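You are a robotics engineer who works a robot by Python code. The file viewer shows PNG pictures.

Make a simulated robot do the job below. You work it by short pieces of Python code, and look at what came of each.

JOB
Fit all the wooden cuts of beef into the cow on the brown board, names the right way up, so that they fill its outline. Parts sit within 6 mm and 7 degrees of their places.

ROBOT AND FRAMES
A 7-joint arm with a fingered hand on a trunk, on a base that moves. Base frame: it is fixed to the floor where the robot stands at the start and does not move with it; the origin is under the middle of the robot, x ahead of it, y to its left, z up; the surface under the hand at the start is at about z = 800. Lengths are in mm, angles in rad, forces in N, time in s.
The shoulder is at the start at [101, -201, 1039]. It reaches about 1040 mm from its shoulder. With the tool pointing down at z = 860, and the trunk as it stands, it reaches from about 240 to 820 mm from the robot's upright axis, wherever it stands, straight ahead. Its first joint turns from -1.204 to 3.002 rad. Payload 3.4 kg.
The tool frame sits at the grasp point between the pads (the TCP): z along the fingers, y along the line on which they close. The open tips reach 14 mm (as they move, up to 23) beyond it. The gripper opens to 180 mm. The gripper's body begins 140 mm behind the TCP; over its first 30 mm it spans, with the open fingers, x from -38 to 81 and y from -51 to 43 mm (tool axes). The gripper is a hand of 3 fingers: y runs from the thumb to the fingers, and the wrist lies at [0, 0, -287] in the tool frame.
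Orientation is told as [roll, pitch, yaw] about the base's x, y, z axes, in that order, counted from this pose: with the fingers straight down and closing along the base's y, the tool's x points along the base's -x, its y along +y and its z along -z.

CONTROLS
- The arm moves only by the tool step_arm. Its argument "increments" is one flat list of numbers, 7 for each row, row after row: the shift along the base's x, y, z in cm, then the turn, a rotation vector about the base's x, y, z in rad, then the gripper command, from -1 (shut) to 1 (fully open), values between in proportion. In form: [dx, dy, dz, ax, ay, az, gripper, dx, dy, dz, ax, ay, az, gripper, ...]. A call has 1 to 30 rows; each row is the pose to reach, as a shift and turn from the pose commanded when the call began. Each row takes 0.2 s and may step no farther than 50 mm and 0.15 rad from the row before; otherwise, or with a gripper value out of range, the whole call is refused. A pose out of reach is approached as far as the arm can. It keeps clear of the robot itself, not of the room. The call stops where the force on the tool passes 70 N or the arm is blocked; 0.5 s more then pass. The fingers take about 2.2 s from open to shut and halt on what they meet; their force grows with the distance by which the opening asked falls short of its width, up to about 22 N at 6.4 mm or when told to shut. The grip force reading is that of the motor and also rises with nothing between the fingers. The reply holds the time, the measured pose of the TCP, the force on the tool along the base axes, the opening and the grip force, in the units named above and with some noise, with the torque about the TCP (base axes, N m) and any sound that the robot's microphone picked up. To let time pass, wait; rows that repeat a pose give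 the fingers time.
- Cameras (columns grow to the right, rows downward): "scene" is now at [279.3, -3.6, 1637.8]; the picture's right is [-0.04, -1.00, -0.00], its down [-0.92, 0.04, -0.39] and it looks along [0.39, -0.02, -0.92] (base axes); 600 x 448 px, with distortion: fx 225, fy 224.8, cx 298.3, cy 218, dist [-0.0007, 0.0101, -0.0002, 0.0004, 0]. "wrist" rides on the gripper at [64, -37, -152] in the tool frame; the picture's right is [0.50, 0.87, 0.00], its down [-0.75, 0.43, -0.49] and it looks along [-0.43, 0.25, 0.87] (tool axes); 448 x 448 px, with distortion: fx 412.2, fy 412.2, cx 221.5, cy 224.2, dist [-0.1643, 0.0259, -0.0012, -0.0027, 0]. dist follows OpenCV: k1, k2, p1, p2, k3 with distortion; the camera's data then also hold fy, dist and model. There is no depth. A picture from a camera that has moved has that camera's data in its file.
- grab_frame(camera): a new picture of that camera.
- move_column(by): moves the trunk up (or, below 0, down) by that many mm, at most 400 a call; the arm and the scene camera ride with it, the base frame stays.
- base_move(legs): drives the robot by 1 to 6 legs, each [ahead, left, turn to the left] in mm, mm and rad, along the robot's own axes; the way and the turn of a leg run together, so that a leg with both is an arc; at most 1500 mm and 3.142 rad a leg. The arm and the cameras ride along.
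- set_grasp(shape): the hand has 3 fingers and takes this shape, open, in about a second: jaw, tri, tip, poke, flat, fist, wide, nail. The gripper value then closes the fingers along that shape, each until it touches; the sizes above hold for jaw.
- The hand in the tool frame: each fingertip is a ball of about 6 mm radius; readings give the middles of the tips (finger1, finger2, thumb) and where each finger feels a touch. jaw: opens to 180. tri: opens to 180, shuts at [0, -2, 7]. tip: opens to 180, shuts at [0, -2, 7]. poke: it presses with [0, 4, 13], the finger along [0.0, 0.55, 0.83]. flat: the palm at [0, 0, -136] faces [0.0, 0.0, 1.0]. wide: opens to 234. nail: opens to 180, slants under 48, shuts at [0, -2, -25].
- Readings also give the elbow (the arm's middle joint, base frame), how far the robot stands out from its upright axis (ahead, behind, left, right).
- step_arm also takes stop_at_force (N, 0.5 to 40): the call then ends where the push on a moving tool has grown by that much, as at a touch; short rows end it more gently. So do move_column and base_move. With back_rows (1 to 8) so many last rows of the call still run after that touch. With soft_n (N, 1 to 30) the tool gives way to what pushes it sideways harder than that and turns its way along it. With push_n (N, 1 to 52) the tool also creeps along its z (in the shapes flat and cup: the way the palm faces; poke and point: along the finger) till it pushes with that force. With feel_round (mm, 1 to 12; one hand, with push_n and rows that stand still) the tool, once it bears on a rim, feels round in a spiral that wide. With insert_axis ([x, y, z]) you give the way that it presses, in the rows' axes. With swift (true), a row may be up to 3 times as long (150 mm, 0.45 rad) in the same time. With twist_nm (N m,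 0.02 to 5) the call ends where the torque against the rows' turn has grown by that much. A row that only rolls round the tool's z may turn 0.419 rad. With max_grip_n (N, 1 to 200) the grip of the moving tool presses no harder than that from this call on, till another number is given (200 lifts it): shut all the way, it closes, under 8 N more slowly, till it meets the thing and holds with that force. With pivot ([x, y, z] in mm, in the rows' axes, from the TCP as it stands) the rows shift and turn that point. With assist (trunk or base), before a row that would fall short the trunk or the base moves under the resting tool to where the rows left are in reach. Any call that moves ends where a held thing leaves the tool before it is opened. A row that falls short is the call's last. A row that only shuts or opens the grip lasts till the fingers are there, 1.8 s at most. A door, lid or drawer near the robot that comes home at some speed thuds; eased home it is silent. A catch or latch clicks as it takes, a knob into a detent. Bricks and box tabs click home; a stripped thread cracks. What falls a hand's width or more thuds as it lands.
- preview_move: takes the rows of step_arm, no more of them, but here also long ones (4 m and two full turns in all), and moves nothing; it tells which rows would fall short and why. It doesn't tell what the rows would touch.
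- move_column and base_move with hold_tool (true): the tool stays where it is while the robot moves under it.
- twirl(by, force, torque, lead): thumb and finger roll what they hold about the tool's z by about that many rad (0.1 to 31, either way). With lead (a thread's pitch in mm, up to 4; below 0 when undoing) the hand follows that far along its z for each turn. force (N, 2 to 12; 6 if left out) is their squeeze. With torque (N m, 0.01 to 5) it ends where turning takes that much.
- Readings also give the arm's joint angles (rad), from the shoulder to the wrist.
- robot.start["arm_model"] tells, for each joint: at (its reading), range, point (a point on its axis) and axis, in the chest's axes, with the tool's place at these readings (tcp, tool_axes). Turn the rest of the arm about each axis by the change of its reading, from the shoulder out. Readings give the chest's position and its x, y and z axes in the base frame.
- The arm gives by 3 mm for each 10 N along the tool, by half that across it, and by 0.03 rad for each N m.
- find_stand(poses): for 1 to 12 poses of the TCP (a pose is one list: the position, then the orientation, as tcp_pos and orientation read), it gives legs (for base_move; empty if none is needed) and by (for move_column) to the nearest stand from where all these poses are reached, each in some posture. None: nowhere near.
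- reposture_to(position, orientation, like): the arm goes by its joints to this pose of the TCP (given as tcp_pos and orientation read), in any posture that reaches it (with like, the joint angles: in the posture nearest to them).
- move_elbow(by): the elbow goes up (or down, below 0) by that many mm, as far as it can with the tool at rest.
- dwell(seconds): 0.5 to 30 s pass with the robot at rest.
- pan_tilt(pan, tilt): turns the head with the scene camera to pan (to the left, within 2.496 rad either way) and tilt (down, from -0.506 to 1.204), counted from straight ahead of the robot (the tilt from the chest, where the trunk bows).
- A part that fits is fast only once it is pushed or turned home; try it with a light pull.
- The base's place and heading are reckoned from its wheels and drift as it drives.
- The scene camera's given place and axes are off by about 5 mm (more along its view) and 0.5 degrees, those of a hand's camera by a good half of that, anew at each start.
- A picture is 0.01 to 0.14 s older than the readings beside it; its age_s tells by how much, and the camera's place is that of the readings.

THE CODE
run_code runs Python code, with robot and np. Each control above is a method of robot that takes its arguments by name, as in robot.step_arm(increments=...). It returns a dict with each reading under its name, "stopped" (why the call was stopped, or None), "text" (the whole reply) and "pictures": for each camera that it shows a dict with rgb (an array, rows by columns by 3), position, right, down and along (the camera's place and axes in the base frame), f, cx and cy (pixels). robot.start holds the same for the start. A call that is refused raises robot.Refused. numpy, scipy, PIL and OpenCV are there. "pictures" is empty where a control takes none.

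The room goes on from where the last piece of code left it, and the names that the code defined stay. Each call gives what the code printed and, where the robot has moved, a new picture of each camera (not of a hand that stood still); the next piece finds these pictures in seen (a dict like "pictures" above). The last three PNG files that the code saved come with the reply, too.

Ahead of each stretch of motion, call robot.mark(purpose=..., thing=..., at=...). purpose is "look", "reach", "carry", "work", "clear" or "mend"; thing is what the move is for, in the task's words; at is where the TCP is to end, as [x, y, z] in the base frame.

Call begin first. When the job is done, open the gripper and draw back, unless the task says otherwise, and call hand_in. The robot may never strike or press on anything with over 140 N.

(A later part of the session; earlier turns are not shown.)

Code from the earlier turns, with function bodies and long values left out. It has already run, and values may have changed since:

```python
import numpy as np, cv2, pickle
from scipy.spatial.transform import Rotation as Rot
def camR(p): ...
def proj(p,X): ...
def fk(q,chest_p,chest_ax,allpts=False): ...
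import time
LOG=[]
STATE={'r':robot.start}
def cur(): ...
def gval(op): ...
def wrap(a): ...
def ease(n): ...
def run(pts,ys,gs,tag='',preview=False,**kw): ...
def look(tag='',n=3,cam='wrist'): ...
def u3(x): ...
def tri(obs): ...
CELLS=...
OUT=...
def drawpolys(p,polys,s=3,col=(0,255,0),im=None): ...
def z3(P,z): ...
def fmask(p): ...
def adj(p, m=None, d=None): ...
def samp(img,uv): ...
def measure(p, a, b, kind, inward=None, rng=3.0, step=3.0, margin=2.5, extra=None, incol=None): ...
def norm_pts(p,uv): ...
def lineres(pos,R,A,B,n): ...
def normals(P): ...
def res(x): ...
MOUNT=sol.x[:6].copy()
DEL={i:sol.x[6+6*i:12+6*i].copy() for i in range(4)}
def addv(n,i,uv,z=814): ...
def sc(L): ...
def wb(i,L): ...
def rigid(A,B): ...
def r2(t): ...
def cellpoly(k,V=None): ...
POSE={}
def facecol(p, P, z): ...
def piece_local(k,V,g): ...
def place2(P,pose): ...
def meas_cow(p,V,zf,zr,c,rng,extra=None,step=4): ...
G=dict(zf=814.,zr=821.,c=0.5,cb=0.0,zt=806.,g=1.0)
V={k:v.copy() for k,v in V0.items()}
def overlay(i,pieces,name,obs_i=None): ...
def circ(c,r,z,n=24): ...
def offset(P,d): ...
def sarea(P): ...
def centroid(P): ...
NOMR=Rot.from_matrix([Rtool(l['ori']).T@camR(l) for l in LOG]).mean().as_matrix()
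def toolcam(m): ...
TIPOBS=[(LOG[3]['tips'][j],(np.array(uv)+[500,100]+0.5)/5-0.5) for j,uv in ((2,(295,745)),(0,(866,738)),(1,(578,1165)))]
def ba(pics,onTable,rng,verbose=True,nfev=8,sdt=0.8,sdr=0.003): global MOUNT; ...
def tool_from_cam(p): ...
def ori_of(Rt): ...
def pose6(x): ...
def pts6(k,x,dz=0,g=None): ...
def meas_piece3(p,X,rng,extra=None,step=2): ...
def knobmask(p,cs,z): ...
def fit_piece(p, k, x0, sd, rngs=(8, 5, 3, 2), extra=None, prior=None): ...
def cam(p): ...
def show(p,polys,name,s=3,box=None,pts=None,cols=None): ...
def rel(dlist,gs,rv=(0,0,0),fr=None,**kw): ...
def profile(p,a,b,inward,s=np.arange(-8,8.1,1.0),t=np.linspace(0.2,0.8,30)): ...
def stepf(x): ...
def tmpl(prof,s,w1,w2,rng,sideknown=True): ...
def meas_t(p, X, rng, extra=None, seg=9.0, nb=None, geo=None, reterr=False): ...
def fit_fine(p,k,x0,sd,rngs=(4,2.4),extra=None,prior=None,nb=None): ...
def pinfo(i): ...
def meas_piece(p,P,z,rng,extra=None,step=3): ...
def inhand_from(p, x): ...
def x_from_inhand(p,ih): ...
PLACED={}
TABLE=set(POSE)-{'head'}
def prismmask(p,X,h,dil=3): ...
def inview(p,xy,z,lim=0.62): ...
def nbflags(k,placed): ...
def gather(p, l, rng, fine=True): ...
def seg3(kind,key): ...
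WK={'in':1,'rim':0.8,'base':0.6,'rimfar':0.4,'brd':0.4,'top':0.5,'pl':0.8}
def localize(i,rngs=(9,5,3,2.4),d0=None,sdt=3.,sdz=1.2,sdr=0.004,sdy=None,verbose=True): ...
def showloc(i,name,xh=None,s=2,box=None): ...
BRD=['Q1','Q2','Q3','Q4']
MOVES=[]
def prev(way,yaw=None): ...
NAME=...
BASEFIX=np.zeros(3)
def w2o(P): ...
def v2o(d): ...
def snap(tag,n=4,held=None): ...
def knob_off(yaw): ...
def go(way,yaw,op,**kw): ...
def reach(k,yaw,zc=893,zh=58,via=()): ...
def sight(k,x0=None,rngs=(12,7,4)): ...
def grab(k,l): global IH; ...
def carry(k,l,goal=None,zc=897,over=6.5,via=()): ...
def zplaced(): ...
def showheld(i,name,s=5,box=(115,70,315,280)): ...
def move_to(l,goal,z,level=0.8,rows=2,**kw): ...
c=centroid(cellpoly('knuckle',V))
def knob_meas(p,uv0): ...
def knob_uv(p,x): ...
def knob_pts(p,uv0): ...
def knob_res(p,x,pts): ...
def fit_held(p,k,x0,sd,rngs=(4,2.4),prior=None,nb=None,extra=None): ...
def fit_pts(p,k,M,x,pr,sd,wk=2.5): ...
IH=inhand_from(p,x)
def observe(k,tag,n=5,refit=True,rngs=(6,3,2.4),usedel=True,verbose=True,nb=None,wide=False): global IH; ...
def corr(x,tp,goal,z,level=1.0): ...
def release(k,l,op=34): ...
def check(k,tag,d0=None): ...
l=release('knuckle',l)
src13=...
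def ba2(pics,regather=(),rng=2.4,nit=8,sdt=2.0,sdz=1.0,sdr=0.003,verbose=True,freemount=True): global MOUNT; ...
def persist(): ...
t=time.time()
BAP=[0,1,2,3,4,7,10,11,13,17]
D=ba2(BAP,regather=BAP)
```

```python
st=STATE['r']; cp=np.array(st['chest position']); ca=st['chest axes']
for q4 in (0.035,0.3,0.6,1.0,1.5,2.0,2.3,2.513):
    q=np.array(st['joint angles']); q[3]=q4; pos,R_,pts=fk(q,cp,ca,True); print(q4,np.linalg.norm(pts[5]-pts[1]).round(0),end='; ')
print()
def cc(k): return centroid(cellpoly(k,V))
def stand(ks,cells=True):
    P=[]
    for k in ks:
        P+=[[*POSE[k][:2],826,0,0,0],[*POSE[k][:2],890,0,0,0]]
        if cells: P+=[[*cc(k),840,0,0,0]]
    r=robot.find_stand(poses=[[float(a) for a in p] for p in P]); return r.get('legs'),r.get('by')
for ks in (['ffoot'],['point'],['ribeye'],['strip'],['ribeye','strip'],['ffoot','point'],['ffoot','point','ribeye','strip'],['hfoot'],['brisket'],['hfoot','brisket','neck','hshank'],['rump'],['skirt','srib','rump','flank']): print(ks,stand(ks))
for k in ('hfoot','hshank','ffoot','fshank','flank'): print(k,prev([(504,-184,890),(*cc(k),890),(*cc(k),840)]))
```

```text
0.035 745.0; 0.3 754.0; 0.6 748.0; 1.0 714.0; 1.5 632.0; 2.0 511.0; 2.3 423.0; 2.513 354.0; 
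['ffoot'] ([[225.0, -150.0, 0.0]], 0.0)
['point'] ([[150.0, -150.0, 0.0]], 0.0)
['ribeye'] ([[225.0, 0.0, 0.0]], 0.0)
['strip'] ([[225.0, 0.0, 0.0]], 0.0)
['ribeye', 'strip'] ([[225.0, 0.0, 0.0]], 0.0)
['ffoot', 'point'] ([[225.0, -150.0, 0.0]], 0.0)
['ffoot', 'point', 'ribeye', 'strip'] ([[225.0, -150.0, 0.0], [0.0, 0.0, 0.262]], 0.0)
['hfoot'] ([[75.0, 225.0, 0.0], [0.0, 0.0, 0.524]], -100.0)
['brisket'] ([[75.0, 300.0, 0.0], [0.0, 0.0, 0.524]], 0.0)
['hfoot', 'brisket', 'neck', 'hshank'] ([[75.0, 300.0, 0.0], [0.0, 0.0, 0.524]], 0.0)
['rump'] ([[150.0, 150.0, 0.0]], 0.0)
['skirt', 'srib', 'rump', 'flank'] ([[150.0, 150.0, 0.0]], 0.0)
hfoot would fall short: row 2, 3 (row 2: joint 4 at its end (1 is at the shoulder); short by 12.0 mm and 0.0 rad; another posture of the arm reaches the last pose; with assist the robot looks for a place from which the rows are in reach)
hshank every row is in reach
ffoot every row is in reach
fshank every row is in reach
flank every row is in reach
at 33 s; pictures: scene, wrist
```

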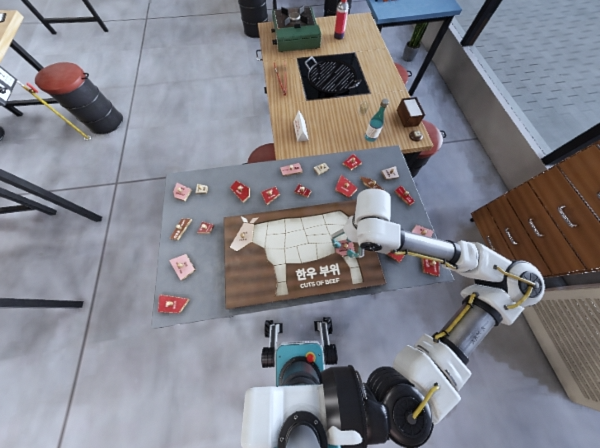

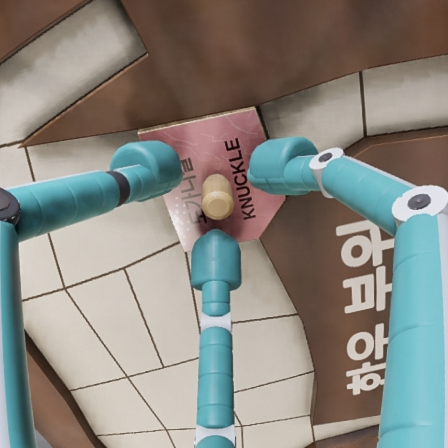

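```python
GZ=17.5; KN=np.array([-2.3,0.7]); GRIP=8
def grab(k,l):
    global IH
    x=l['x']; d=np.r_[x[:2]-knob_off(ori_of(l['Rt'])[2]),x[2]+GZ-0.7]-l['tp']
    dd=v2o(d); r=rel([dd*[.7,.7,.3],dd*[1,1,.72],dd*[1,1,.95],dd,dd],[gval(38),gval(33),gval(29),gval(27),-1],max_grip_n=GRIP)
    print(' grab',d.round(1),r['stopped'],r['tcp_pos'],'op',r['opening'],'grip',r['grip_force'],'F',r['contact_force'],r['fingertips'],'t',r['time_s'])
    if r['stopped'] or not 8<r['opening']<17: raise RuntimeError(r['text'])
    TABLE.discard(k); i,l2=snap(k+'_grip',5); p=cam(l2); tp,Rt=tool_from_cam(p)
    x0=np.r_[(tp+Rt@np.r_[KN,GZ])[:2],x[2],0,0,x[5]]
    xg,info=fit_piece(p,k,x0,[2,2,1,.003,.003,.1],rngs=(7,4)); xg,info=fit_held(p,k,xg,[2,2,1.5,.006,.006,.1],prior=x0,rngs=(4,3,2.2))
    IH=inhand_from(p,xg); l2['held']=(k,IH); l2['x']=xg; l2['tp']=tp; l2['Rt']=Rt; l2['hM']=info['M']
    print(' gripped',i,'knob in tool',(Rt.T@(xg[:3]-tp)).round(2),'moved',(xg-x).round(3),info['med'],info['kmed'],info['edges'])
    return l2
r=reach('tail',0.93); l=sight('tail')
```

```text
go 10 rows None [773.2, -344.7, 862.5] [0.005, -0.001, 0.931] q [1.951, 0.688, -1.422, 1.183, 1.562, -1.799, -2.002] F [0.1, -0.6, -0.3] op 42.0 t 35.7
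 sight 18 tail [ 772.029 -335.759  807.135    0.001   -0.001    0.345] vs [ 774.52 -339.1     0.34] 0.11 [(0, 7, 0.03), (1, 11, -0.01), (2, 4, -0.02), (3, 4, 0.07), (4, 5, -0.08)]
at 36 s; pictures: scene, wrist, a.png
```

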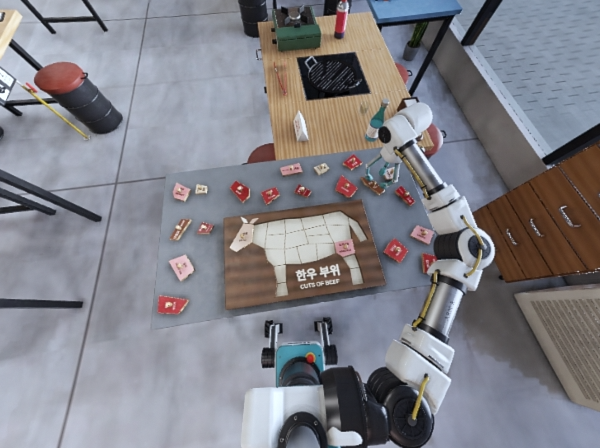

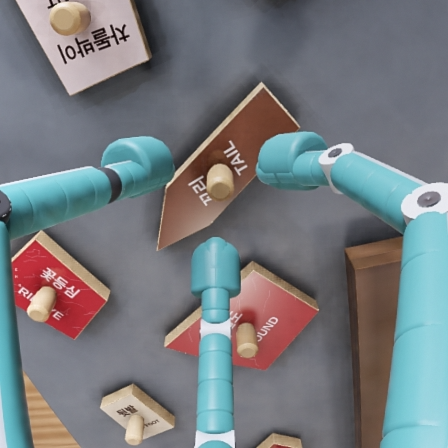

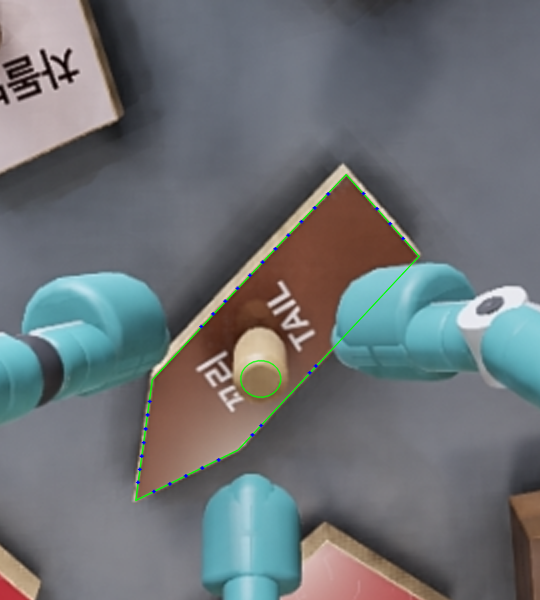

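```python
l2=grab('tail',l)
STATE['bias']=(2.5,-2.0)
r=carry('tail',l2,over=4)
l=observe('tail','tail_hover',rngs=(10,5,3,2.4),usedel=False,wide=True); showloc(len(LOG)-1,'w.png',l['x']); showheld(len(LOG)-1,'w1.png',s=3,box=(100,40,335,320))
```

```text
grab [ -1.8   7.2 -39.9] None [772.0, -338.2, 827.1] op 11.0 grip 3.3 F [0.0, 0.2, 4.3] [[11.1, 6.7, 7.0], [-8.9, 4.4, 6.9], [0.3, -12.1, 8.1]] t 37.6
 gripped 19 knob in tool [-0.83  0.87 20.14] moved [-1.308 -2.074  0.041 -0.001  0.001 -0.008] 0.11 0.17 [(0, 8, 0.02), (1, 11, 0.22), (2, 6, -0.13), (3, 2, 0.24), (4, 5, -0.07)]
 go 9 rows None [569.9, -239.6, 856.1] [0.0, 0.002, 0.59] q [1.993, 1.004, -1.44, 2.117, 1.773, -1.751, -1.025] F [-0.6, -0.7, -0.1] op 11.7 t 39.9
 inhand change [-0.62 -0.27  0.47] [-0.002 -0.015  0.017] 0.1 0.1 [(0, 8, 0.06), (1, 11, 0.1), (2, 6, -0.05), (3, 2, 0.14), (4, 5, 0.04)] sd [0.0385 0.0615 0.1365 0.001 ]
 loc 20 d [ 2.55 -1.04 -0.75] [-0.0001 -0.0001 -0.0004] sd [0.08 0.1  0.16] {'in': (154, 0.06), 'base': (39, 0.3), 'rimfar': (36, 0.06), 'rim': (11, 0.16), 'brd': (24, 0.15), 'pl': (23, 0.28)}
 >> piece-cell [-4.12  1.61] bottom over floor 14.06 tilt [-0.003 -0.01 ] th 0.0127 tool [0.002 0.004 0.588] in tool [-0.2  1.  19.7]
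at 40 s; pictures: scene, wrist, w.png, w1.png
```

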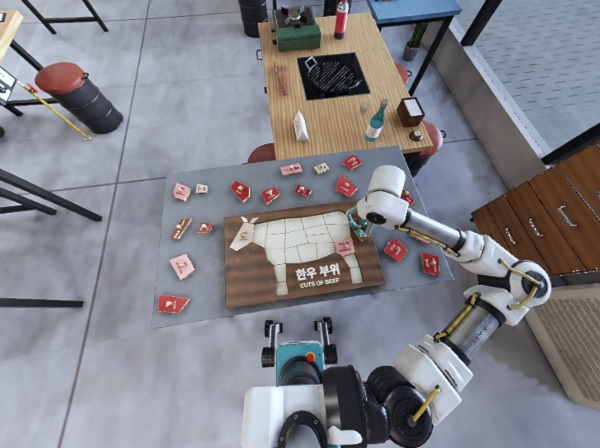

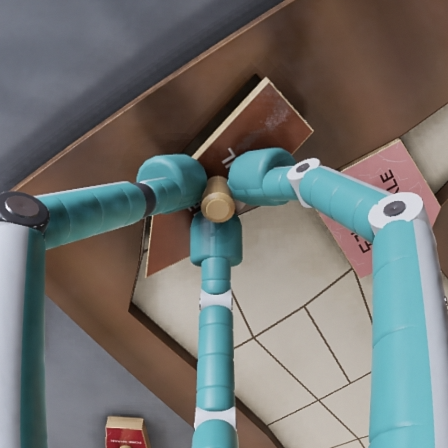

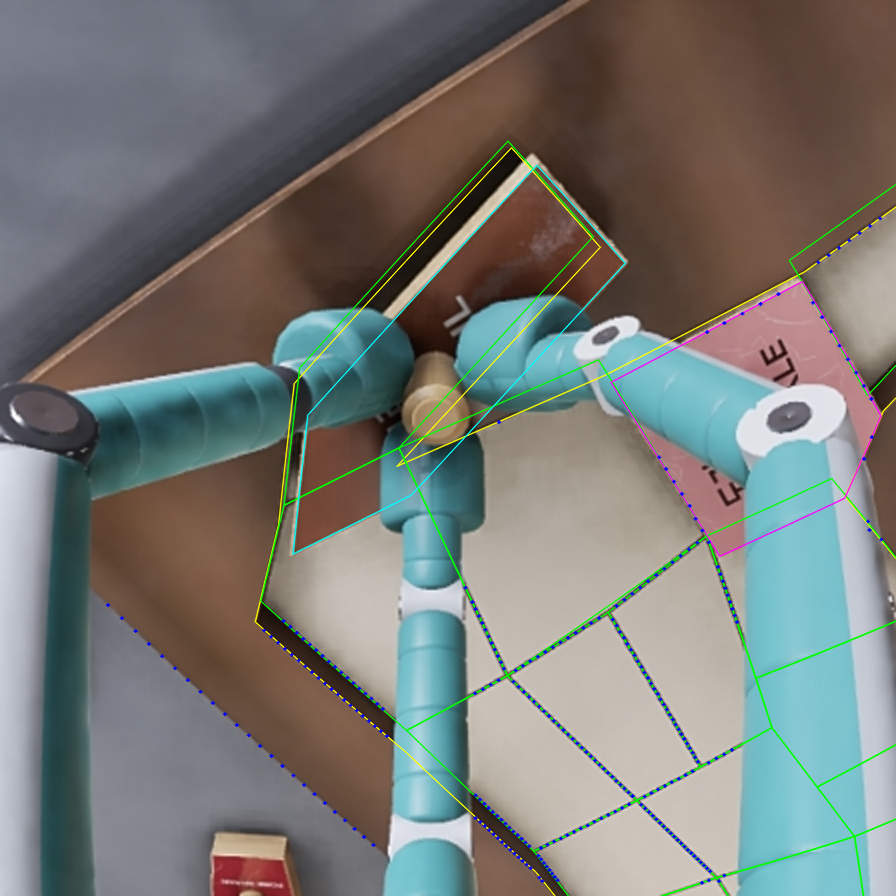

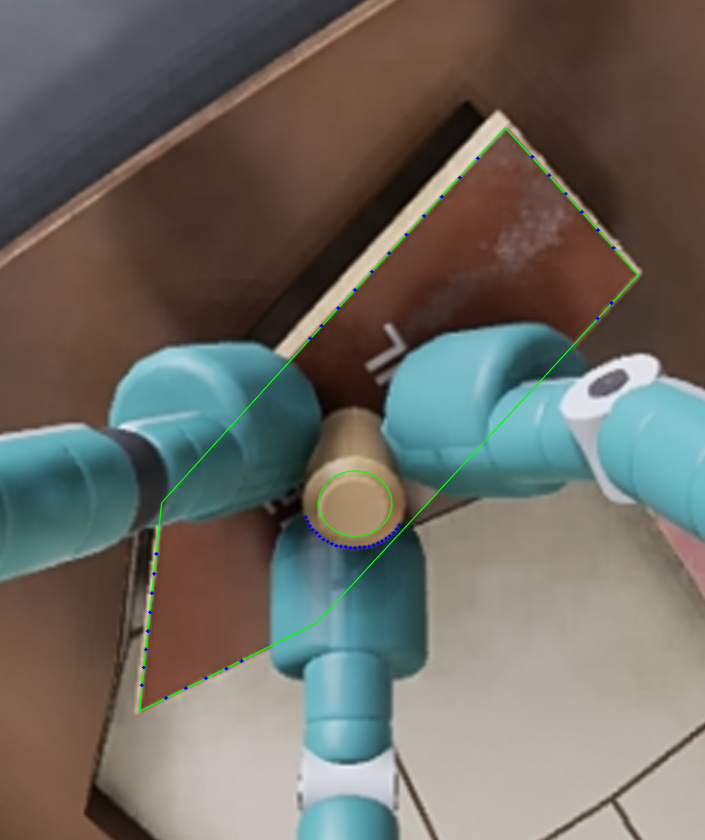

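```python
k='tail'; goal=np.r_[cc(k),0]
r=move_to(l,goal,G['zr']+1.8,level=0.5,rows=1)
l=observe(k,k+'_low')
```

```text
move [ 4.15 -1.63 -2.59] [ 0.0013  0.0048 -0.0127] None F [0.6, 0.3, 0.1] op 11.7 5.0 t 40.5
 inhand change [ 0.01 -0.02  0.02] [-0.    -0.001 -0.001] 0.1 0.12 [(0, 8, 0.01), (1, 11, 0.14), (2, 6, -0.03), (3, 2, 0.16), (4, 5, 0.03)] sd [0.0384 0.0608 0.1338 0.001 ]
 loc 21 d [ 2.32 -1.51  0.  ] [ 0.0013 -0.0011 -0.0016] sd [0.09 0.09 0.15] {'in': (151, 0.07), 'base': (44, 0.23), 'rimfar': (38, 0.09), 'rim': (9, 0.11), 'brd': (25, 0.23), 'pl': (18, 0.24)}
 >> piece-cell [ 0.72 -0.1 ] bottom over floor 12.33 tilt [ 0.001 -0.011] th 0.0037 tool [0.005 0.002 0.58 ] in tool [-0.2  1.  19.6]
at 41 s; pictures: scene, wrist
```

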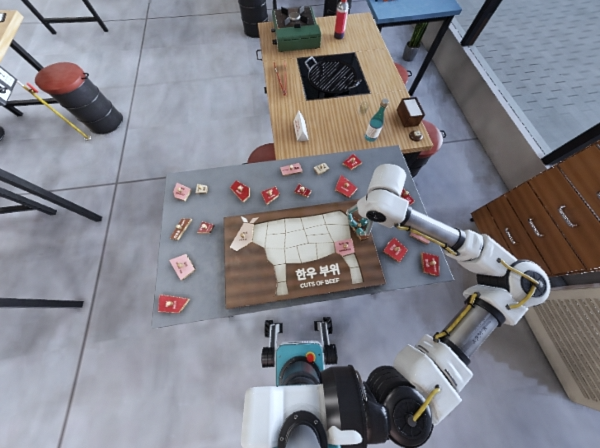

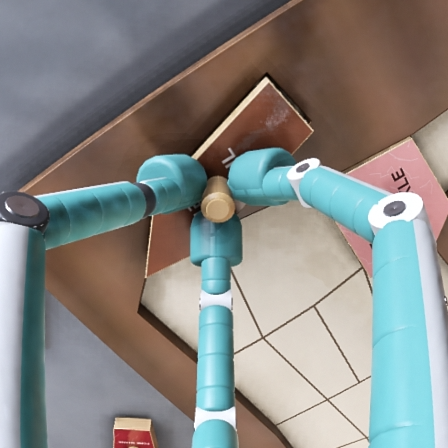

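```python
def insert(k,l,goal,zb=0.3,F=3,level=0.3):
    d,rv=corr(l['x'],l['tp'],goal,G['zf']+zb,level); dd=v2o(d)
    r=rel([np.r_[dd[:2],max(-2.,dd[2]*0.2)],dd*[1,1,0.6],dd],[-1]*3,v2o(rv),[1,1,1],stop_at_force=F); MOVES.append((len(LOG)-1,d,rv))
    print(' insert',d.round(2),rv.round(4),r['stopped'],'F',r['contact_force'],'T',r['torque'],'op',r['opening'],r['grip_force'],'t',r['time_s'])
    l=observe(k,k+'_in',nb=nbflags(k,PLACED)); showheld(len(LOG)-1,'w1.png',s=3,box=(100,40,335,320)); return l
l=insert(k,l,goal)
```

```text
insert [ -0.75   0.1  -12.03] [-0.0004  0.0032 -0.0037] stopped in row 3: the force on the tool changed by as much as was asked; the commanded pose now lies on the row's line, as far along as the tool got F [-0.2, 0.2, 1.7] T [-0.03, 0.02, 0.03] op 12.1 5.6 t 42.1
 inhand change [0.03 0.13 0.09] [-0.004  0.005  0.006] 0.11 0.1 [(0, 8, 0.05), (1, 11, 0.02), (2, 6, -0.03), (3, 2, 0.09), (4, 5, -0.0)] sd [0.0399 0.062  0.1355 0.001 ]
 loc 22 d [ 2.59 -2.37 -0.56] [ 0.0005  0.0012 -0.0012] sd [0.08 0.11 0.17] {'in': (142, 0.07), 'base': (36, 0.34), 'rimfar': (32, 0.06), 'rim': (12, 0.11), 'brd': (23, 0.17), 'pl': (14, 0.29)}
 >> piece-cell [ 0.05 -0.49] bottom over floor 0.72 tilt [-0.004 -0.003] th 0.0004 tool [0.007 0.004 0.571] in tool [-0.3  1.1 19.6]
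at 42 s; pictures: scene, wrist, w1.png
```

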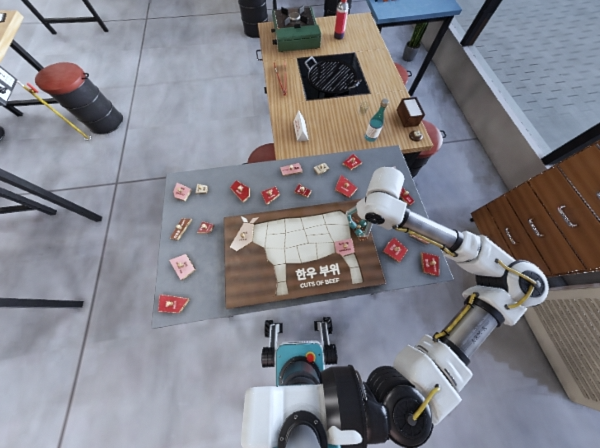

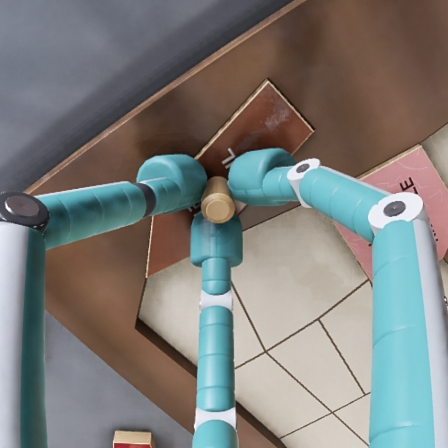

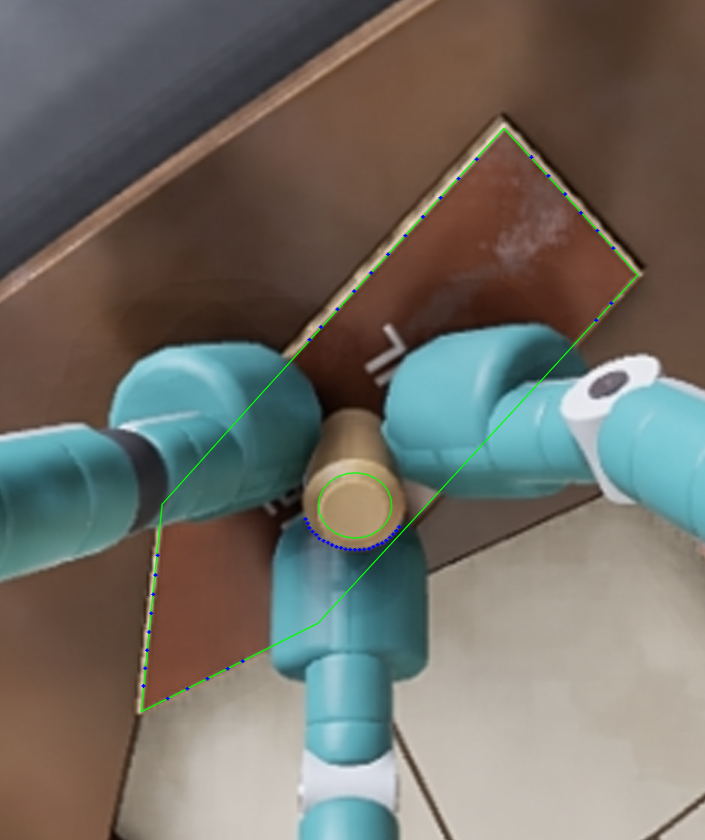

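```python
l=release(k,l,op=32)
exec(src13.replace("(proj(toolcam(m),TT)-TU).ravel()/1.0","(proj(toolcam(m),TT)-TU).ravel()/8.0"))
def knobs_in_tool():
    out=[]
    for i,l in enumerate(LOG):
        if l['tag'].endswith('_grip') and l.get('held'):
            tc=toolcam(MOUNT); out.append(tc['position']+camR(tc)@l['held'][1][0])
    return np.array(out)
BAP=[0,1,2,3,4,7,10,11,13,17,18,20,23]; D=ba2(BAP,sdt=1.5); print(D.round(4)); print(knobs_in_tool().round(2)); persist()
```

```text
release None [574.4, -238.8, 848.3] F [-0.3, -0.3, -0.1] op 32.3 [[20.3, 10.9, 7.0], [-20.1, 12.3, 6.7], [0.5, -22.7, 8.0]] None t 44.2
 loc 23 d [ 2.48 -0.49 -0.27] [-0.0005 -0.0006 -0.0011] sd [0.07 0.09 0.16] {'in': (158, 0.07), 'base': (41, 0.35), 'rimfar': (36, 0.06), 'rim': (16, 0.13), 'brd': (28, 0.12), 'pl': (20, 0.22)}
 == placed tail [-0.04 -0.34] 0.0002 0.11 [(0, 7, -0.07), (1, 10, -0.06), (2, 4, -0.1), (3, 1, 0.08), (4, 3, -0.16)] free fit z 0.03 tilt [ 0.01  -0.009]
BA n 5053 {np.str_('base'): 0.15, np.str_('brd'): 0.15, np.str_('in'): 0.06, np.str_('pl'): 0.18, np.str_('rim'): 0.1, np.str_('rimfar'): 0.13, np.str_('top'): 0.11} mount [ 1.6873 -3.6727 -0.2978  0.0022  0.0051  0.0044] [0.4606 0.4357 0.4827 0.0009 0.001  0.0011]
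{'zf': 811.55, 'zr': 821.27, 'c': -0.06, 'cb': -0.52, 'zt': 806.52, 'g': 1.15, 'cf': 0.03, 'hp': 11.68} [0.29 0.3  0.06 0.06 0.3  0.02 0.1  0.15]
moved verts {'A0': 0.35, 'H2': 0.34, 'H3': 0.4, 'Q1': 0.42, 'Q4': 0.49, 'Q2': 0.31, 'Q3': 0.39}
placed {'head': [0.28, -1.36, 0.24], 'knuckle': [0.58, 0.2, 0.99], 'tail': [0.12, -0.44, 0.02]}
[[ 0.012   0.2066 -0.2129  0.0003 -0.0016  0.0011]
 [ 0.5701  0.8683  0.9446  0.0009 -0.0007 -0.0005]
 [ 0.6311  1.1071 -0.0556  0.0007  0.0025  0.0001]
 [ 0.6856  0.488   0.9427  0.0021  0.0003 -0.0014]
 [-1.4961  0.8731 -0.4463  0.0003 -0.0056 -0.0001]
 [ 1.5163  1.3229 -0.0953  0.0007  0.0003  0.0024]
 [ 0.5678  1.8321  0.3683  0.0008  0.      0.0022]
 [-0.3718  2.7644 -0.5652 -0.0007  0.0018  0.0019]
 [ 2.2432 -1.1623 -0.194  -0.0012 -0.0001 -0.0002]
 [ 2.1756 -1.4353 -0.8177 -0.0017  0.0009 -0.0009]
 [ 0.7993 -2.7117  0.5276 -0.0009 -0.0003 -0.0041]
 [ 1.9814 -0.1286 -0.5341 -0.0003 -0.0004 -0.0003]
 [ 1.9864  0.4438 -0.1818 -0.0004 -0.0008 -0.0008]]
[[-2.74 -0.19 21.48]
 [-2.1   0.15 20.69]
 [-0.69  0.14 20.51]]
at 44 s; pictures: scene, wrist, b.png
```

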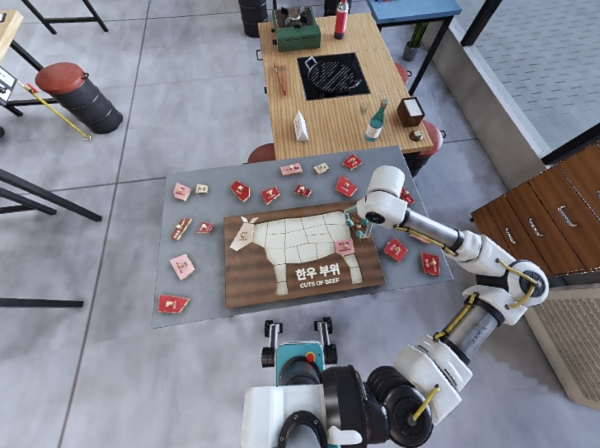

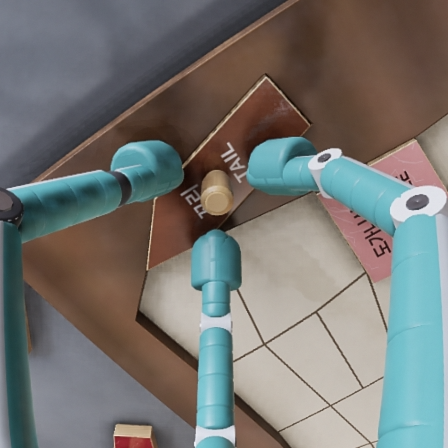

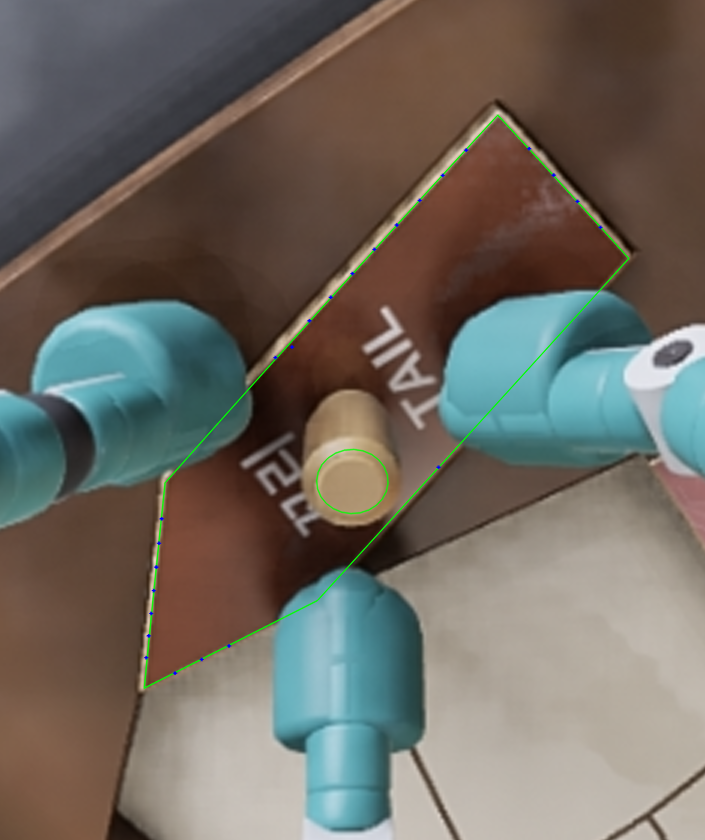

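```python
src14=r'''
from scipy.optimize import linprog
KN=np.array([-1.8,0.1]); GB=0.55
def contacts(k):
    P=cellpoly(k,V); N=normals(P); out=[]
    for i in range(len(P)):
        a,b=P[i],P[(i+1)%len(P)]
        for t in np.linspace(0.04,0.96,9):
            m=a+(b-a)*t; q=m+N[i]*1.5
            own=[j for j in CELLS if j!=k and cv2.pointPolygonTest(cellpoly(j,V).astype(np.float32),tuple(map(float,q)),False)>0]
            out.append((m,N[i],own[0] if own else 'wall'))
    return out
def gaprows(k):
    c=cc(k); A=[];b=[];who=[]
    for m,n,j in contacts(k):
        if j=='wall': g0=GB
        elif j in PLACED: cj=cc(j); r=m-cj; g0=2*GB+n@(PLACED[j][:2]-cj+PLACED[j][2]*np.array([-r[1],r[0]]))
        else: continue
        r=m-c; A.append([n[0],n[1],n@[-r[1],r[0]]]); b.append(g0); who.append(j)
    return np.array(A).reshape(-1,3),np.array(b),np.array(who)
def gaps(k,pose):
    A,b,who=gaprows(k); g=b-A@np.r_[pose[:2]-cc(k),pose[2]]; return {str(j):round(float(g[who==j].min()),2) for j in np.unique(who)}
def aim(k,cap=1.3,pen=0.25):
    A,b,who=gaprows(k)
    if len(A)==0: return np.r_[cc(k),0]
    S=np.array([1,1,1/30.]); A=A*S; n=len(A)
    so=linprog(np.r_[np.full(6,pen),-1],A_ub=np.c_[A,-A,np.ones(n)],b_ub=b,bounds=[(0,1.5)]*6+[(None,cap)])
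    d=(so.x[:3]-so.x[3:6])*S; return np.r_[cc(k)+d[:2],d[2]]
def home(k): return aim(k,cap=0.45,pen=0.1)
def grab(k,l):
    global IH
    x=l['x']; d=np.r_[x[:2]-knob_off(ori_of(l['Rt'])[2]),x[2]+GZ-0.7]-l['tp']
    dd=v2o(d); r=rel([dd*[.7,.7,.3],dd*[1,1,.72],dd*[1,1,.95],dd],[gval(38),gval(33),gval(29),gval(27)])
    if r['stopped'] or abs(r['contact_force'][2])>3: raise RuntimeError(r['text'])
    r=rel([(0,0,0)],[-1],max_grip_n=GRIP)
    print(' grab',d.round(1),r['stopped'],r['tcp_pos'],'op',r['opening'],'grip',r['grip_force'],'F',r['contact_force'],r['fingertips'],'t',r['time_s'])
    if r['stopped'] or not 8<r['opening']<17: raise RuntimeError(r['text'])
    TABLE.discard(k); i,l2=snap(k+'_grip',5); p=cam(l2); tp,Rt=tool_from_cam(p)
    x0=np.r_[(tp+Rt@np.r_[KN,GZ])[:2],x[2],0,0,x[5]]
    xg,info=fit_piece(p,k,x0,[2,2,1,.003,.003,.1],rngs=(7,4)); xg,info=fit_held(p,k,xg,[2,2,1.5,.006,.006,.1],prior=x0,rngs=(4,3,2.2))
    IH=inhand_from(p,xg); l2['held']=(k,IH); l2['x']=xg; l2['tp']=tp; l2['Rt']=Rt; l2['hM']=info['M']
    print(' gripped',i,'knob in tool',(Rt.T@(xg[:3]-tp)).round(2),'moved',(xg-x).round(3),info['med'],info['kmed'],info['edges'])
    if info['med']>0.3 or info['kmed']>0.6: showheld(i,'w1.png',s=3,box=(100,40,335,320)); raise RuntimeError('poor fit')
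    return l2
def hover(k,l2,over=4.0,**kw):
    g=aim(k); print(' aim',(g[:2]-cc(k)).round(2),round(g[2],4),gaps(k,g))
    carry(k,l2,goal=g,over=over,**kw)
    l=observe(k,k+'_hover',rngs=(10,5,3,2.4),usedel=False,wide=True); showheld(len(LOG)-1,'w1.png',s=2,box=(90,30,345,330)); showloc(len(LOG)-1,'w.png',l['x'],s=2)
    return l
def topz(k): return zplaced() if any(j in PLACED for m,n,j in contacts(k)) else G['zr']
def align(k,l,g=None,up=1.5):
    g=aim(k) if g is None else g; r=move_to(l,g,min(topz(k)+up,l['x'][2]-G['hp']),level=0.6,rows=1)
    l=observe(k,k+'_low'); print(' gaps',gaps(k,np.r_[l['x'][:2],l['x'][5]]),'off aim',(l['x'][:2]-g[:2]).round(2)); return l
def insert(k,l,goal=None,end=None,zb=0.3,F=3,level=0.3):
    goal=aim(k) if goal is None else goal; end=home(k) if end is None else end
    d,rv=corr(l['x'],l['tp'],goal,G['zf']+zb,level); dd=v2o(d); e=v2o(np.r_[end[:2]-goal[:2],0])
    r=rel([np.r_[dd[:2],max(-1.5,dd[2]*0.2)],dd*[1,1,0.55],dd+e],[-1]*3,v2o(rv),[1,1,1],stop_at_force=F); MOVES.append((len(LOG)-1,d,rv))
    print(' insert',d.round(2),rv.round(4),(r['stopped'] or '')[:18],'F',r['contact_force'],'T',r['torque'],'op',r['opening'],r['grip_force'],'t',r['time_s'])
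    l=observe(k,k+'_in',nb=nbflags(k,PLACED)); showheld(len(LOG)-1,'w1.png',s=2,box=(90,30,345,330)); print(' gaps',gaps(k,np.r_[l['x'][:2],l['x'][5]]),'off home',(l['x'][:2]-end[:2]).round(2)); return l
'''
exec(src14)
k='round'; STATE['bias']=(1.5,-1.)
r=reach(k,0.5); l=sight(k); assert l['x'][2]<809
l2=grab(k,l); l=hover(k,l2)
```

```text
go 7 rows None [768.5, -226.0, 863.5] [0.004, 0.009, 0.505] q [1.977, 0.569, -1.475, 1.29, 1.63, -1.766, -1.342] F [0.4, 0.5, 0.1] op 41.8 t 46.1
 sight 24 round [ 767.376 -223.237  808.272    0.004   -0.005   -0.757] vs [ 769.57 -223.81   -0.76] 0.21 [(0, 9, 0.21), (1, 10, -0.14), (2, 2, 0.25), (3, 13, -1.01)]
Traceback (most recent call last):
  File "code49", line 65, in <module>
    l2=grab(k,l); l=hover(k,l2)
RuntimeError: time_s: 47.5
tcp_pos: [768.1, -223.1, 826.4]
orientation: [0.003, 0.006, 0.503]
contact_force: [-0.3, 0.7, 4.0]
torque: [-0.02, -0.02, 0.04]
opening: 26.8
grip_force: 0.1
shape: jaw
fingertips: [[15.8, 9.0, 6.8], [-14.9, 8.5, 7.2], [-0.1, -19.1, 7.4]]
touch: [[14.4, 10.3, 13.8], [-16.8, 7.6, 14.1], [-1.0, -21.8, 13.4]]
joint angles: [1.927, 0.578, -1.501, 1.318, 1.606, -1.703, -1.332]
elbow: [437.2, -384.3, 1070.3]
joints allow a turn about the tool's z of: [4.363, -1.571]
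trunk travel left (down, up): [-151.0, 391.0]
robot x, y, heading: [4.7, -0.0, 0.0]
stands out: [821.0, 256.0, 239.0, 464.0]
chest position: [86.3, -2.9, 1045.9]
chest axes: [[0.9618, 0.001, -0.2737], [0.0, 1.0, 0.0037], [0.2737, -0.0036, 0.9618]]
head pan, tilt: [-0.042, 1.164]
at 48 s; pictures: scene, wrist, a.png
```

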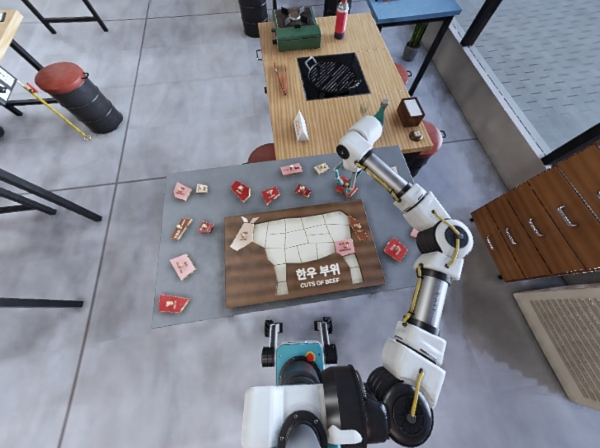

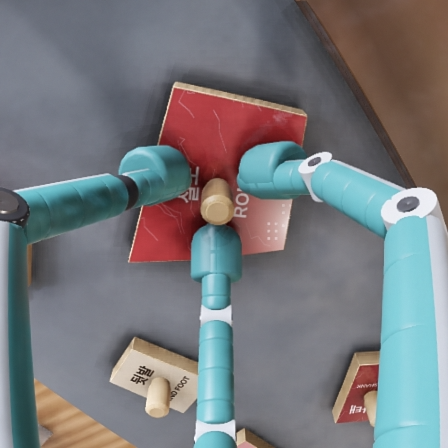

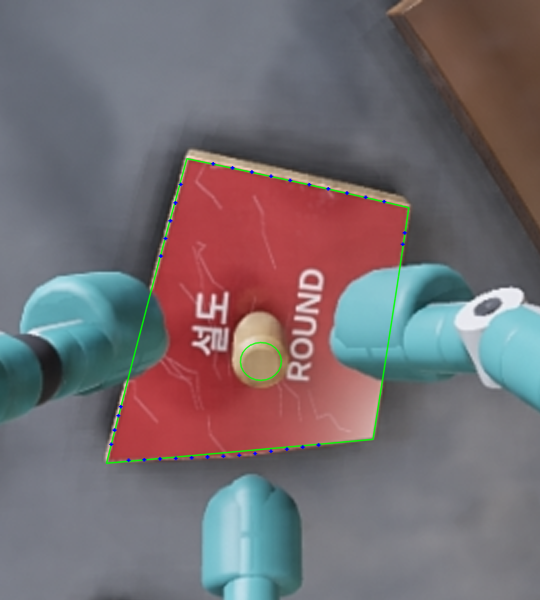

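```python
def dev(a,m,b): e=V[b]-V[a]; e/=np.linalg.norm(e); r=V[m]-V[a]; return round(float(e[0]*r[1]-e[1]*r[0]),2)
print(dev('B5','C5','D6'),dev('B4','C4','D4'),dev('D2','D3','D4'),dev('A2','B2','D1'),dev('D4','D5','D6'))
c_old=cc('round'); CELLS['round']=['B5','B6','D7','D6','C5']; POSE['round'][:2]+=r2(POSE['round'][2])@(cc('round')-c_old)
NAME['hfoot']='hind foot'; NAME['ffoot']='fore foot'
POSE['hfoot'],POSE['ffoot']=POSE['ffoot'].copy(),POSE['hfoot'].copy()
i,l=snap('round_touch',5); DEL[i]=np.zeros(6)
p=cam(l); x,info=fit_fine(p,'round',LOG[24]['x'],[3,3,3,.003,.003,.1],rngs=(6,4,2.4)); tp,Rt=tool_from_cam(p); print(x,pinfo(info),'in tool',Rt.T@(x[:3]-tp))
dz=(Rt.T@(x[:3]-tp))[2]-13.8; print('dz',dz)
MOUNT[:3]+=NOMR.T@np.array([0,0,-dz])
for g_ in('zf','zr','zt'): G[g_]+=dz
exec(src13.replace("sp=np.r_[np.full(b-a,0.5)","sp=np.r_[[5. if g_ in('zf','zr','zt') else .5 for g_ in GN]").replace("(proj(toolcam(m),TT)-TU).ravel()/1.0","(proj(toolcam(m),TT)-TU).ravel()/2.0,((toolcam(m)['position']+camR(toolcam(m))@CT)[2]-13.8)/0.3"))
CT=inhand_from(p,x)[0]
BAP=[0,1,2,3,4,7,10,11,13,17,18,20,23,24]
for j in BAP:
    if 'obs' in LOG[j]: LOG[j]['obs']=[o for o in LOG[j]['obs'] if not(o[0]=='top' and o[1][0]=='round')]
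D=ba2(BAP,sdt=1.5); D=ba2(BAP,regather=[1,2,3,18,24],sdt=1.5); print(D.round(4)); print(knobs_in_tool().round(2)); persist()
```

```text
-2.02 -0.05 0.11 0.1 -0.14
[ 767.84891889 -221.52403866  806.85070488    0.00346438   -0.00329281   -0.76024603] {'n': 25, 'med': 0.08, 'edges': [(0, 9, -0.04), (1, 10, 0.1), (2, 1, -0.13), (4, 5, 0.06)], 'sd': array([0.0694, 0.0764, 0.2259, 0.0029, 0.0026, 0.0016])} in tool [-1.10463653  0.67499422 20.13398545]
dz 6.333985452476163
BA n 4938 {np.str_('base'): 0.16, np.str_('brd'): 0.15, np.str_('in'): 0.05, np.str_('pl'): 0.19, np.str_('rim'): 0.1, np.str_('rimfar'): 0.13, np.str_('top'): 0.11} mount [ 1.9412 -1.3447 -6.0159  0.0026  0.005   0.0044] [0.3617 0.3424 0.3307 0.0009 0.001  0.0011]
{'zf': 817.97, 'zr': 827.66, 'c': -0.06, 'cb': -0.56, 'zt': 812.93, 'g': 1.18, 'cf': 0.0, 'hp': 11.69} [0.45 0.45 0.06 0.06 0.46 0.03 0.1  0.15]
moved verts {'L1': 0.31, 'L2': 0.35, 'Q4': 0.38, 'Q3': 0.38}
placed {'head': [0.24, -1.37, 0.23], 'knuckle': [0.6, 0.15, 0.94], 'tail': [0.48, -0.43, 0.02]}
BA n 5083 {np.str_('base'): 0.16, np.str_('brd'): 0.15, np.str_('in'): 0.05, np.str_('pl'): 0.18, np.str_('rim'): 0.1, np.str_('rimfar'): 0.13, np.str_('top'): 0.1} mount [ 1.9906 -1.4895 -6.0984  0.0024  0.0049  0.0047] [0.3591 0.3404 0.3306 0.0009 0.001  0.0011]
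{'zf': 817.97, 'zr': 827.69, 'c': -0.05, 'cb': -0.53, 'zt': 813.01, 'g': 1.17, 'cf': 0.01, 'hp': 11.71} [0.45 0.45 0.06 0.06 0.46 0.02 0.1  0.15]
moved verts {'L2': 0.3, 'Q4': 0.3, 'Q3': 0.33}
placed {'head': [0.26, -1.35, 0.22], 'knuckle': [0.6, 0.17, 0.99], 'tail': [0.82, -0.38, 0.02]}
[[ 0.5417  0.2108 -0.2607  0.0002 -0.0017  0.0011]
 [ 0.9784  0.8388  0.9174  0.001  -0.0011 -0.0004]
 [ 0.8475  0.7295 -0.1712  0.0009  0.0019  0.0002]
 [ 0.8364  0.1624  0.9677  0.0022 -0.0003 -0.0014]
 [-1.3182  0.5442 -0.3612  0.0004 -0.0062 -0.0001]
 [ 1.7744  0.4851 -0.0094  0.0004  0.0001  0.0024]
 [ 0.9112  1.0642  0.4823  0.0006 -0.0003  0.0022]
 [ 0.1322  1.863  -0.5427 -0.0007  0.0013  0.0019]
 [ 2.1198 -0.3267 -0.0856 -0.001  -0.0001 -0.    ]
 [ 1.7458 -0.333  -0.671  -0.0014  0.0009 -0.0007]
 [ 0.2918 -1.9223  0.5771  0.0003 -0.0001 -0.0044]
 [ 1.9855  0.5586 -0.4152 -0.0001 -0.0003 -0.0001]
 [ 1.9823  1.1579 -0.0526 -0.0002 -0.0008 -0.0006]
 [ 1.4329  0.25   -0.3787 -0.0015 -0.002  -0.0017]]
[[-1.75 -0.45 15.37]
 [-1.11 -0.1  14.58]
 [ 0.3  -0.12 14.4 ]]
at 48 s; pictures: none, as the robot has not moved
```

```python
_ba2=ba2
def ba2(pics,**kw):
    old={k:cc(k) for k in CELLS}; P0={k:v.copy() for k,v in PLACED.items()}; Q0={k:v.copy() for k,v in POSE.items()}
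    D=_ba2(pics,**kw); sh=np.median([cc(k)-old[k] for k in CELLS],0)
    for k in PLACED:
        if np.array_equal(PLACED[k],P0[k]): PLACED[k][:2]+=cc(k)-old[k]
    for k in POSE:
        if np.array_equal(POSE[k],Q0[k]): POSE[k][:2]+=sh
    persist(); return D
def check(k,tag,d0=None):
    i,l=snap(tag,5); l['placed']=[j for j in sorted(PLACED) if j!=k]
    p=adj(l,None,DEL.get(i-1)); x0=np.r_[PLACED[k][:2],zplaced(),0,0,PLACED[k][2]]; l['held']=(k,inhand_from(p,x0))
    p=localize(i,rngs=(5,3,2.4),d0=np.r_[DEL[i-1][:3],0,0,0] if d0 is None else d0); p['fm']=fmask(l); l['held']=None; l['placed']=sorted(PLACED); nb=nbflags(k,PLACED)
    x,info=fit_fine(p,k,x0,[2,2,.3,.002,.002,.05],nb=nb); x2,inf2=fit_held(p,k,x,[2,2,3,.03,.03,.05],nb=nb,rngs=(2.4,))
    PLACED[k]=np.r_[x[:2],x[5]]; l['obs']+=[('pl',(k,e),uv) for e,uv in info['M']]
    print(' == placed',k,(x[:2]-cc(k)).round(2),round(x[5],4),info['med'],info['edges'],'free fit z',round(x2[2]-zplaced(),2),'tilt',x2[3:5].round(3),gaps(k,PLACED[k]))
    show(p,[pts6(k,x),circ(x,5,x[2]+20)],'b.png',s=2,box=(90,30,345,330),pts=np.concatenate([uv for j,uv in info['M']])); BAP.append(i); persist()
    return l
PLACED['tail'][:2]=cc('tail')+[0.0,-0.36]
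D=ba2(BAP,regather=[23],sdt=1.5,verbose=False); print({k:np.r_[PLACED[k][:2]-cc(k),PLACED[k][2]*100].round(2) for k in PLACED})
KN=np.array([-0.6,-0.2]); GZ=17.5
src14b=src14.replace("KN=np.array([-1.8,0.1]); ","")
def close_and_fit(k,x):
    global IH
    r=rel([(0,0,0)],[-1],max_grip_n=GRIP)
    print(' grab',r['stopped'],r['tcp_pos'],'op',r['opening'],'grip',r['grip_force'],'F',r['contact_force'],r['fingertips'],'t',r['time_s'])
    if r['stopped'] or not 8<r['opening']<17: raise RuntimeError(r['text'])
    TABLE.discard(k); i,l2=snap(k+'_grip',5); p=cam(l2); tp,Rt=tool_from_cam(p)
    x0=np.r_[(tp+Rt@np.r_[KN,GZ])[:2],x[2],0,0,x[5]]
    xg,info=fit_piece(p,k,x0,[2,2,1,.003,.003,.1],rngs=(7,4)); xg,info=fit_held(p,k,xg,[2,2,1.5,.006,.006,.1],prior=x0,rngs=(4,3,2.2))
    IH=inhand_from(p,xg); l2['held']=(k,IH); l2['x']=xg; l2['tp']=tp; l2['Rt']=Rt; l2['hM']=info['M']
    print(' gripped',i,'knob in tool',(Rt.T@(xg[:3]-tp)).round(2),'moved',(xg-x).round(3),info['med'],info['kmed'],info['edges'])
    if info['med']>0.3 or info['kmed']>0.6: showheld(i,'w1.png',s=3,box=(100,40,335,320)); raise RuntimeError('poor fit')
    return l2
def grab(k,l):
    x=l['x']; d=np.r_[x[:2]-knob_off(ori_of(l['Rt'])[2]),x[2]+GZ-0.3]-l['tp']
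    dd=v2o(d); r=rel([dd*[.7,.7,.3],dd*[1,1,.72],dd*[1,1,.95],dd],[gval(38),gval(33),gval(29),gval(27)])
    if r['stopped'] or abs(r['contact_force'][2])>3: raise RuntimeError(r['text'])
    return close_and_fit(k,x)
r=rel([(0,0,5.)],[gval(27)]); print(r['tcp_pos'],r['contact_force'],r.get('touch'))
x=x+[0,0,dz,0,0,0]; l2=close_and_fit('round',x)
STATE['bias']=(1.5,0); l=hover('round',l2)
```

```text
{'head': array([ 0.26, -1.34,  0.21]), 'knuckle': array([0.61, 0.16, 1.02]), 'tail': array([ 0.08, -0.12,  0.15])}
[765.5, -223.9, 828.1] [-0.1, 0.0, -0.8] None
 grab None [765.6, -223.8, 828.3] op 8.2 grip 7.8 F [0.6, 0.0, 0.2] [[10.2, 5.7, 6.8], [-9.5, 6.3, 7.1], [0.8, -8.7, 7.2]] t 49.6
 gripped 26 knob in tool [-1.36  1.31 15.29] moved [-1.701 -0.765 -0.612 -0.012 -0.004 -0.041] 0.06 0.11 [(0, 11, -0.13), (1, 13, 0.04), (2, 4, 0.09), (4, 6, -0.01)]
 aim [1.06 0.75] -0.0 {'knuckle': 1.3, 'tail': 1.94, 'wall': 1.3}
 go 9 rows None [565.6, -174.7, 861.2] [-0.003, 0.001, 1.305] q [1.963, 0.878, -1.386, 2.136, 1.777, -1.763, -1.592] F [-0.3, 0.0, -0.2] op 8.9 t 52.0
 inhand change [0.11 0.07 0.02] [-0.005 -0.012 -0.015] 0.06 0.15 [(0, 7, -0.02), (1, 13, 0.02), (2, 10, 0.04), (3, 3, -0.02), (4, 7, -0.05)] sd [0.0454 0.0683 0.1415 0.0018]
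 loc 27 d [ 3.72 -0.9  -1.13] [ 0.001   0.0008 -0.0013] sd [0.04 0.04 0.08] {'in': (208, 0.06), 'base': (136, 0.22), 'rimfar': (69, 0.44), 'rim': (8, 0.05), 'pl': (51, 0.12)}
 >> piece-cell [ 0.89 -2.68] bottom over floor 17.53 tilt [-0.    -0.029] th -0.0181 tool [-0.003 -0.001  1.304] in tool [-1.5  1.2 15.3]
at 52 s; pictures: scene, wrist, w1.png, w.png
```

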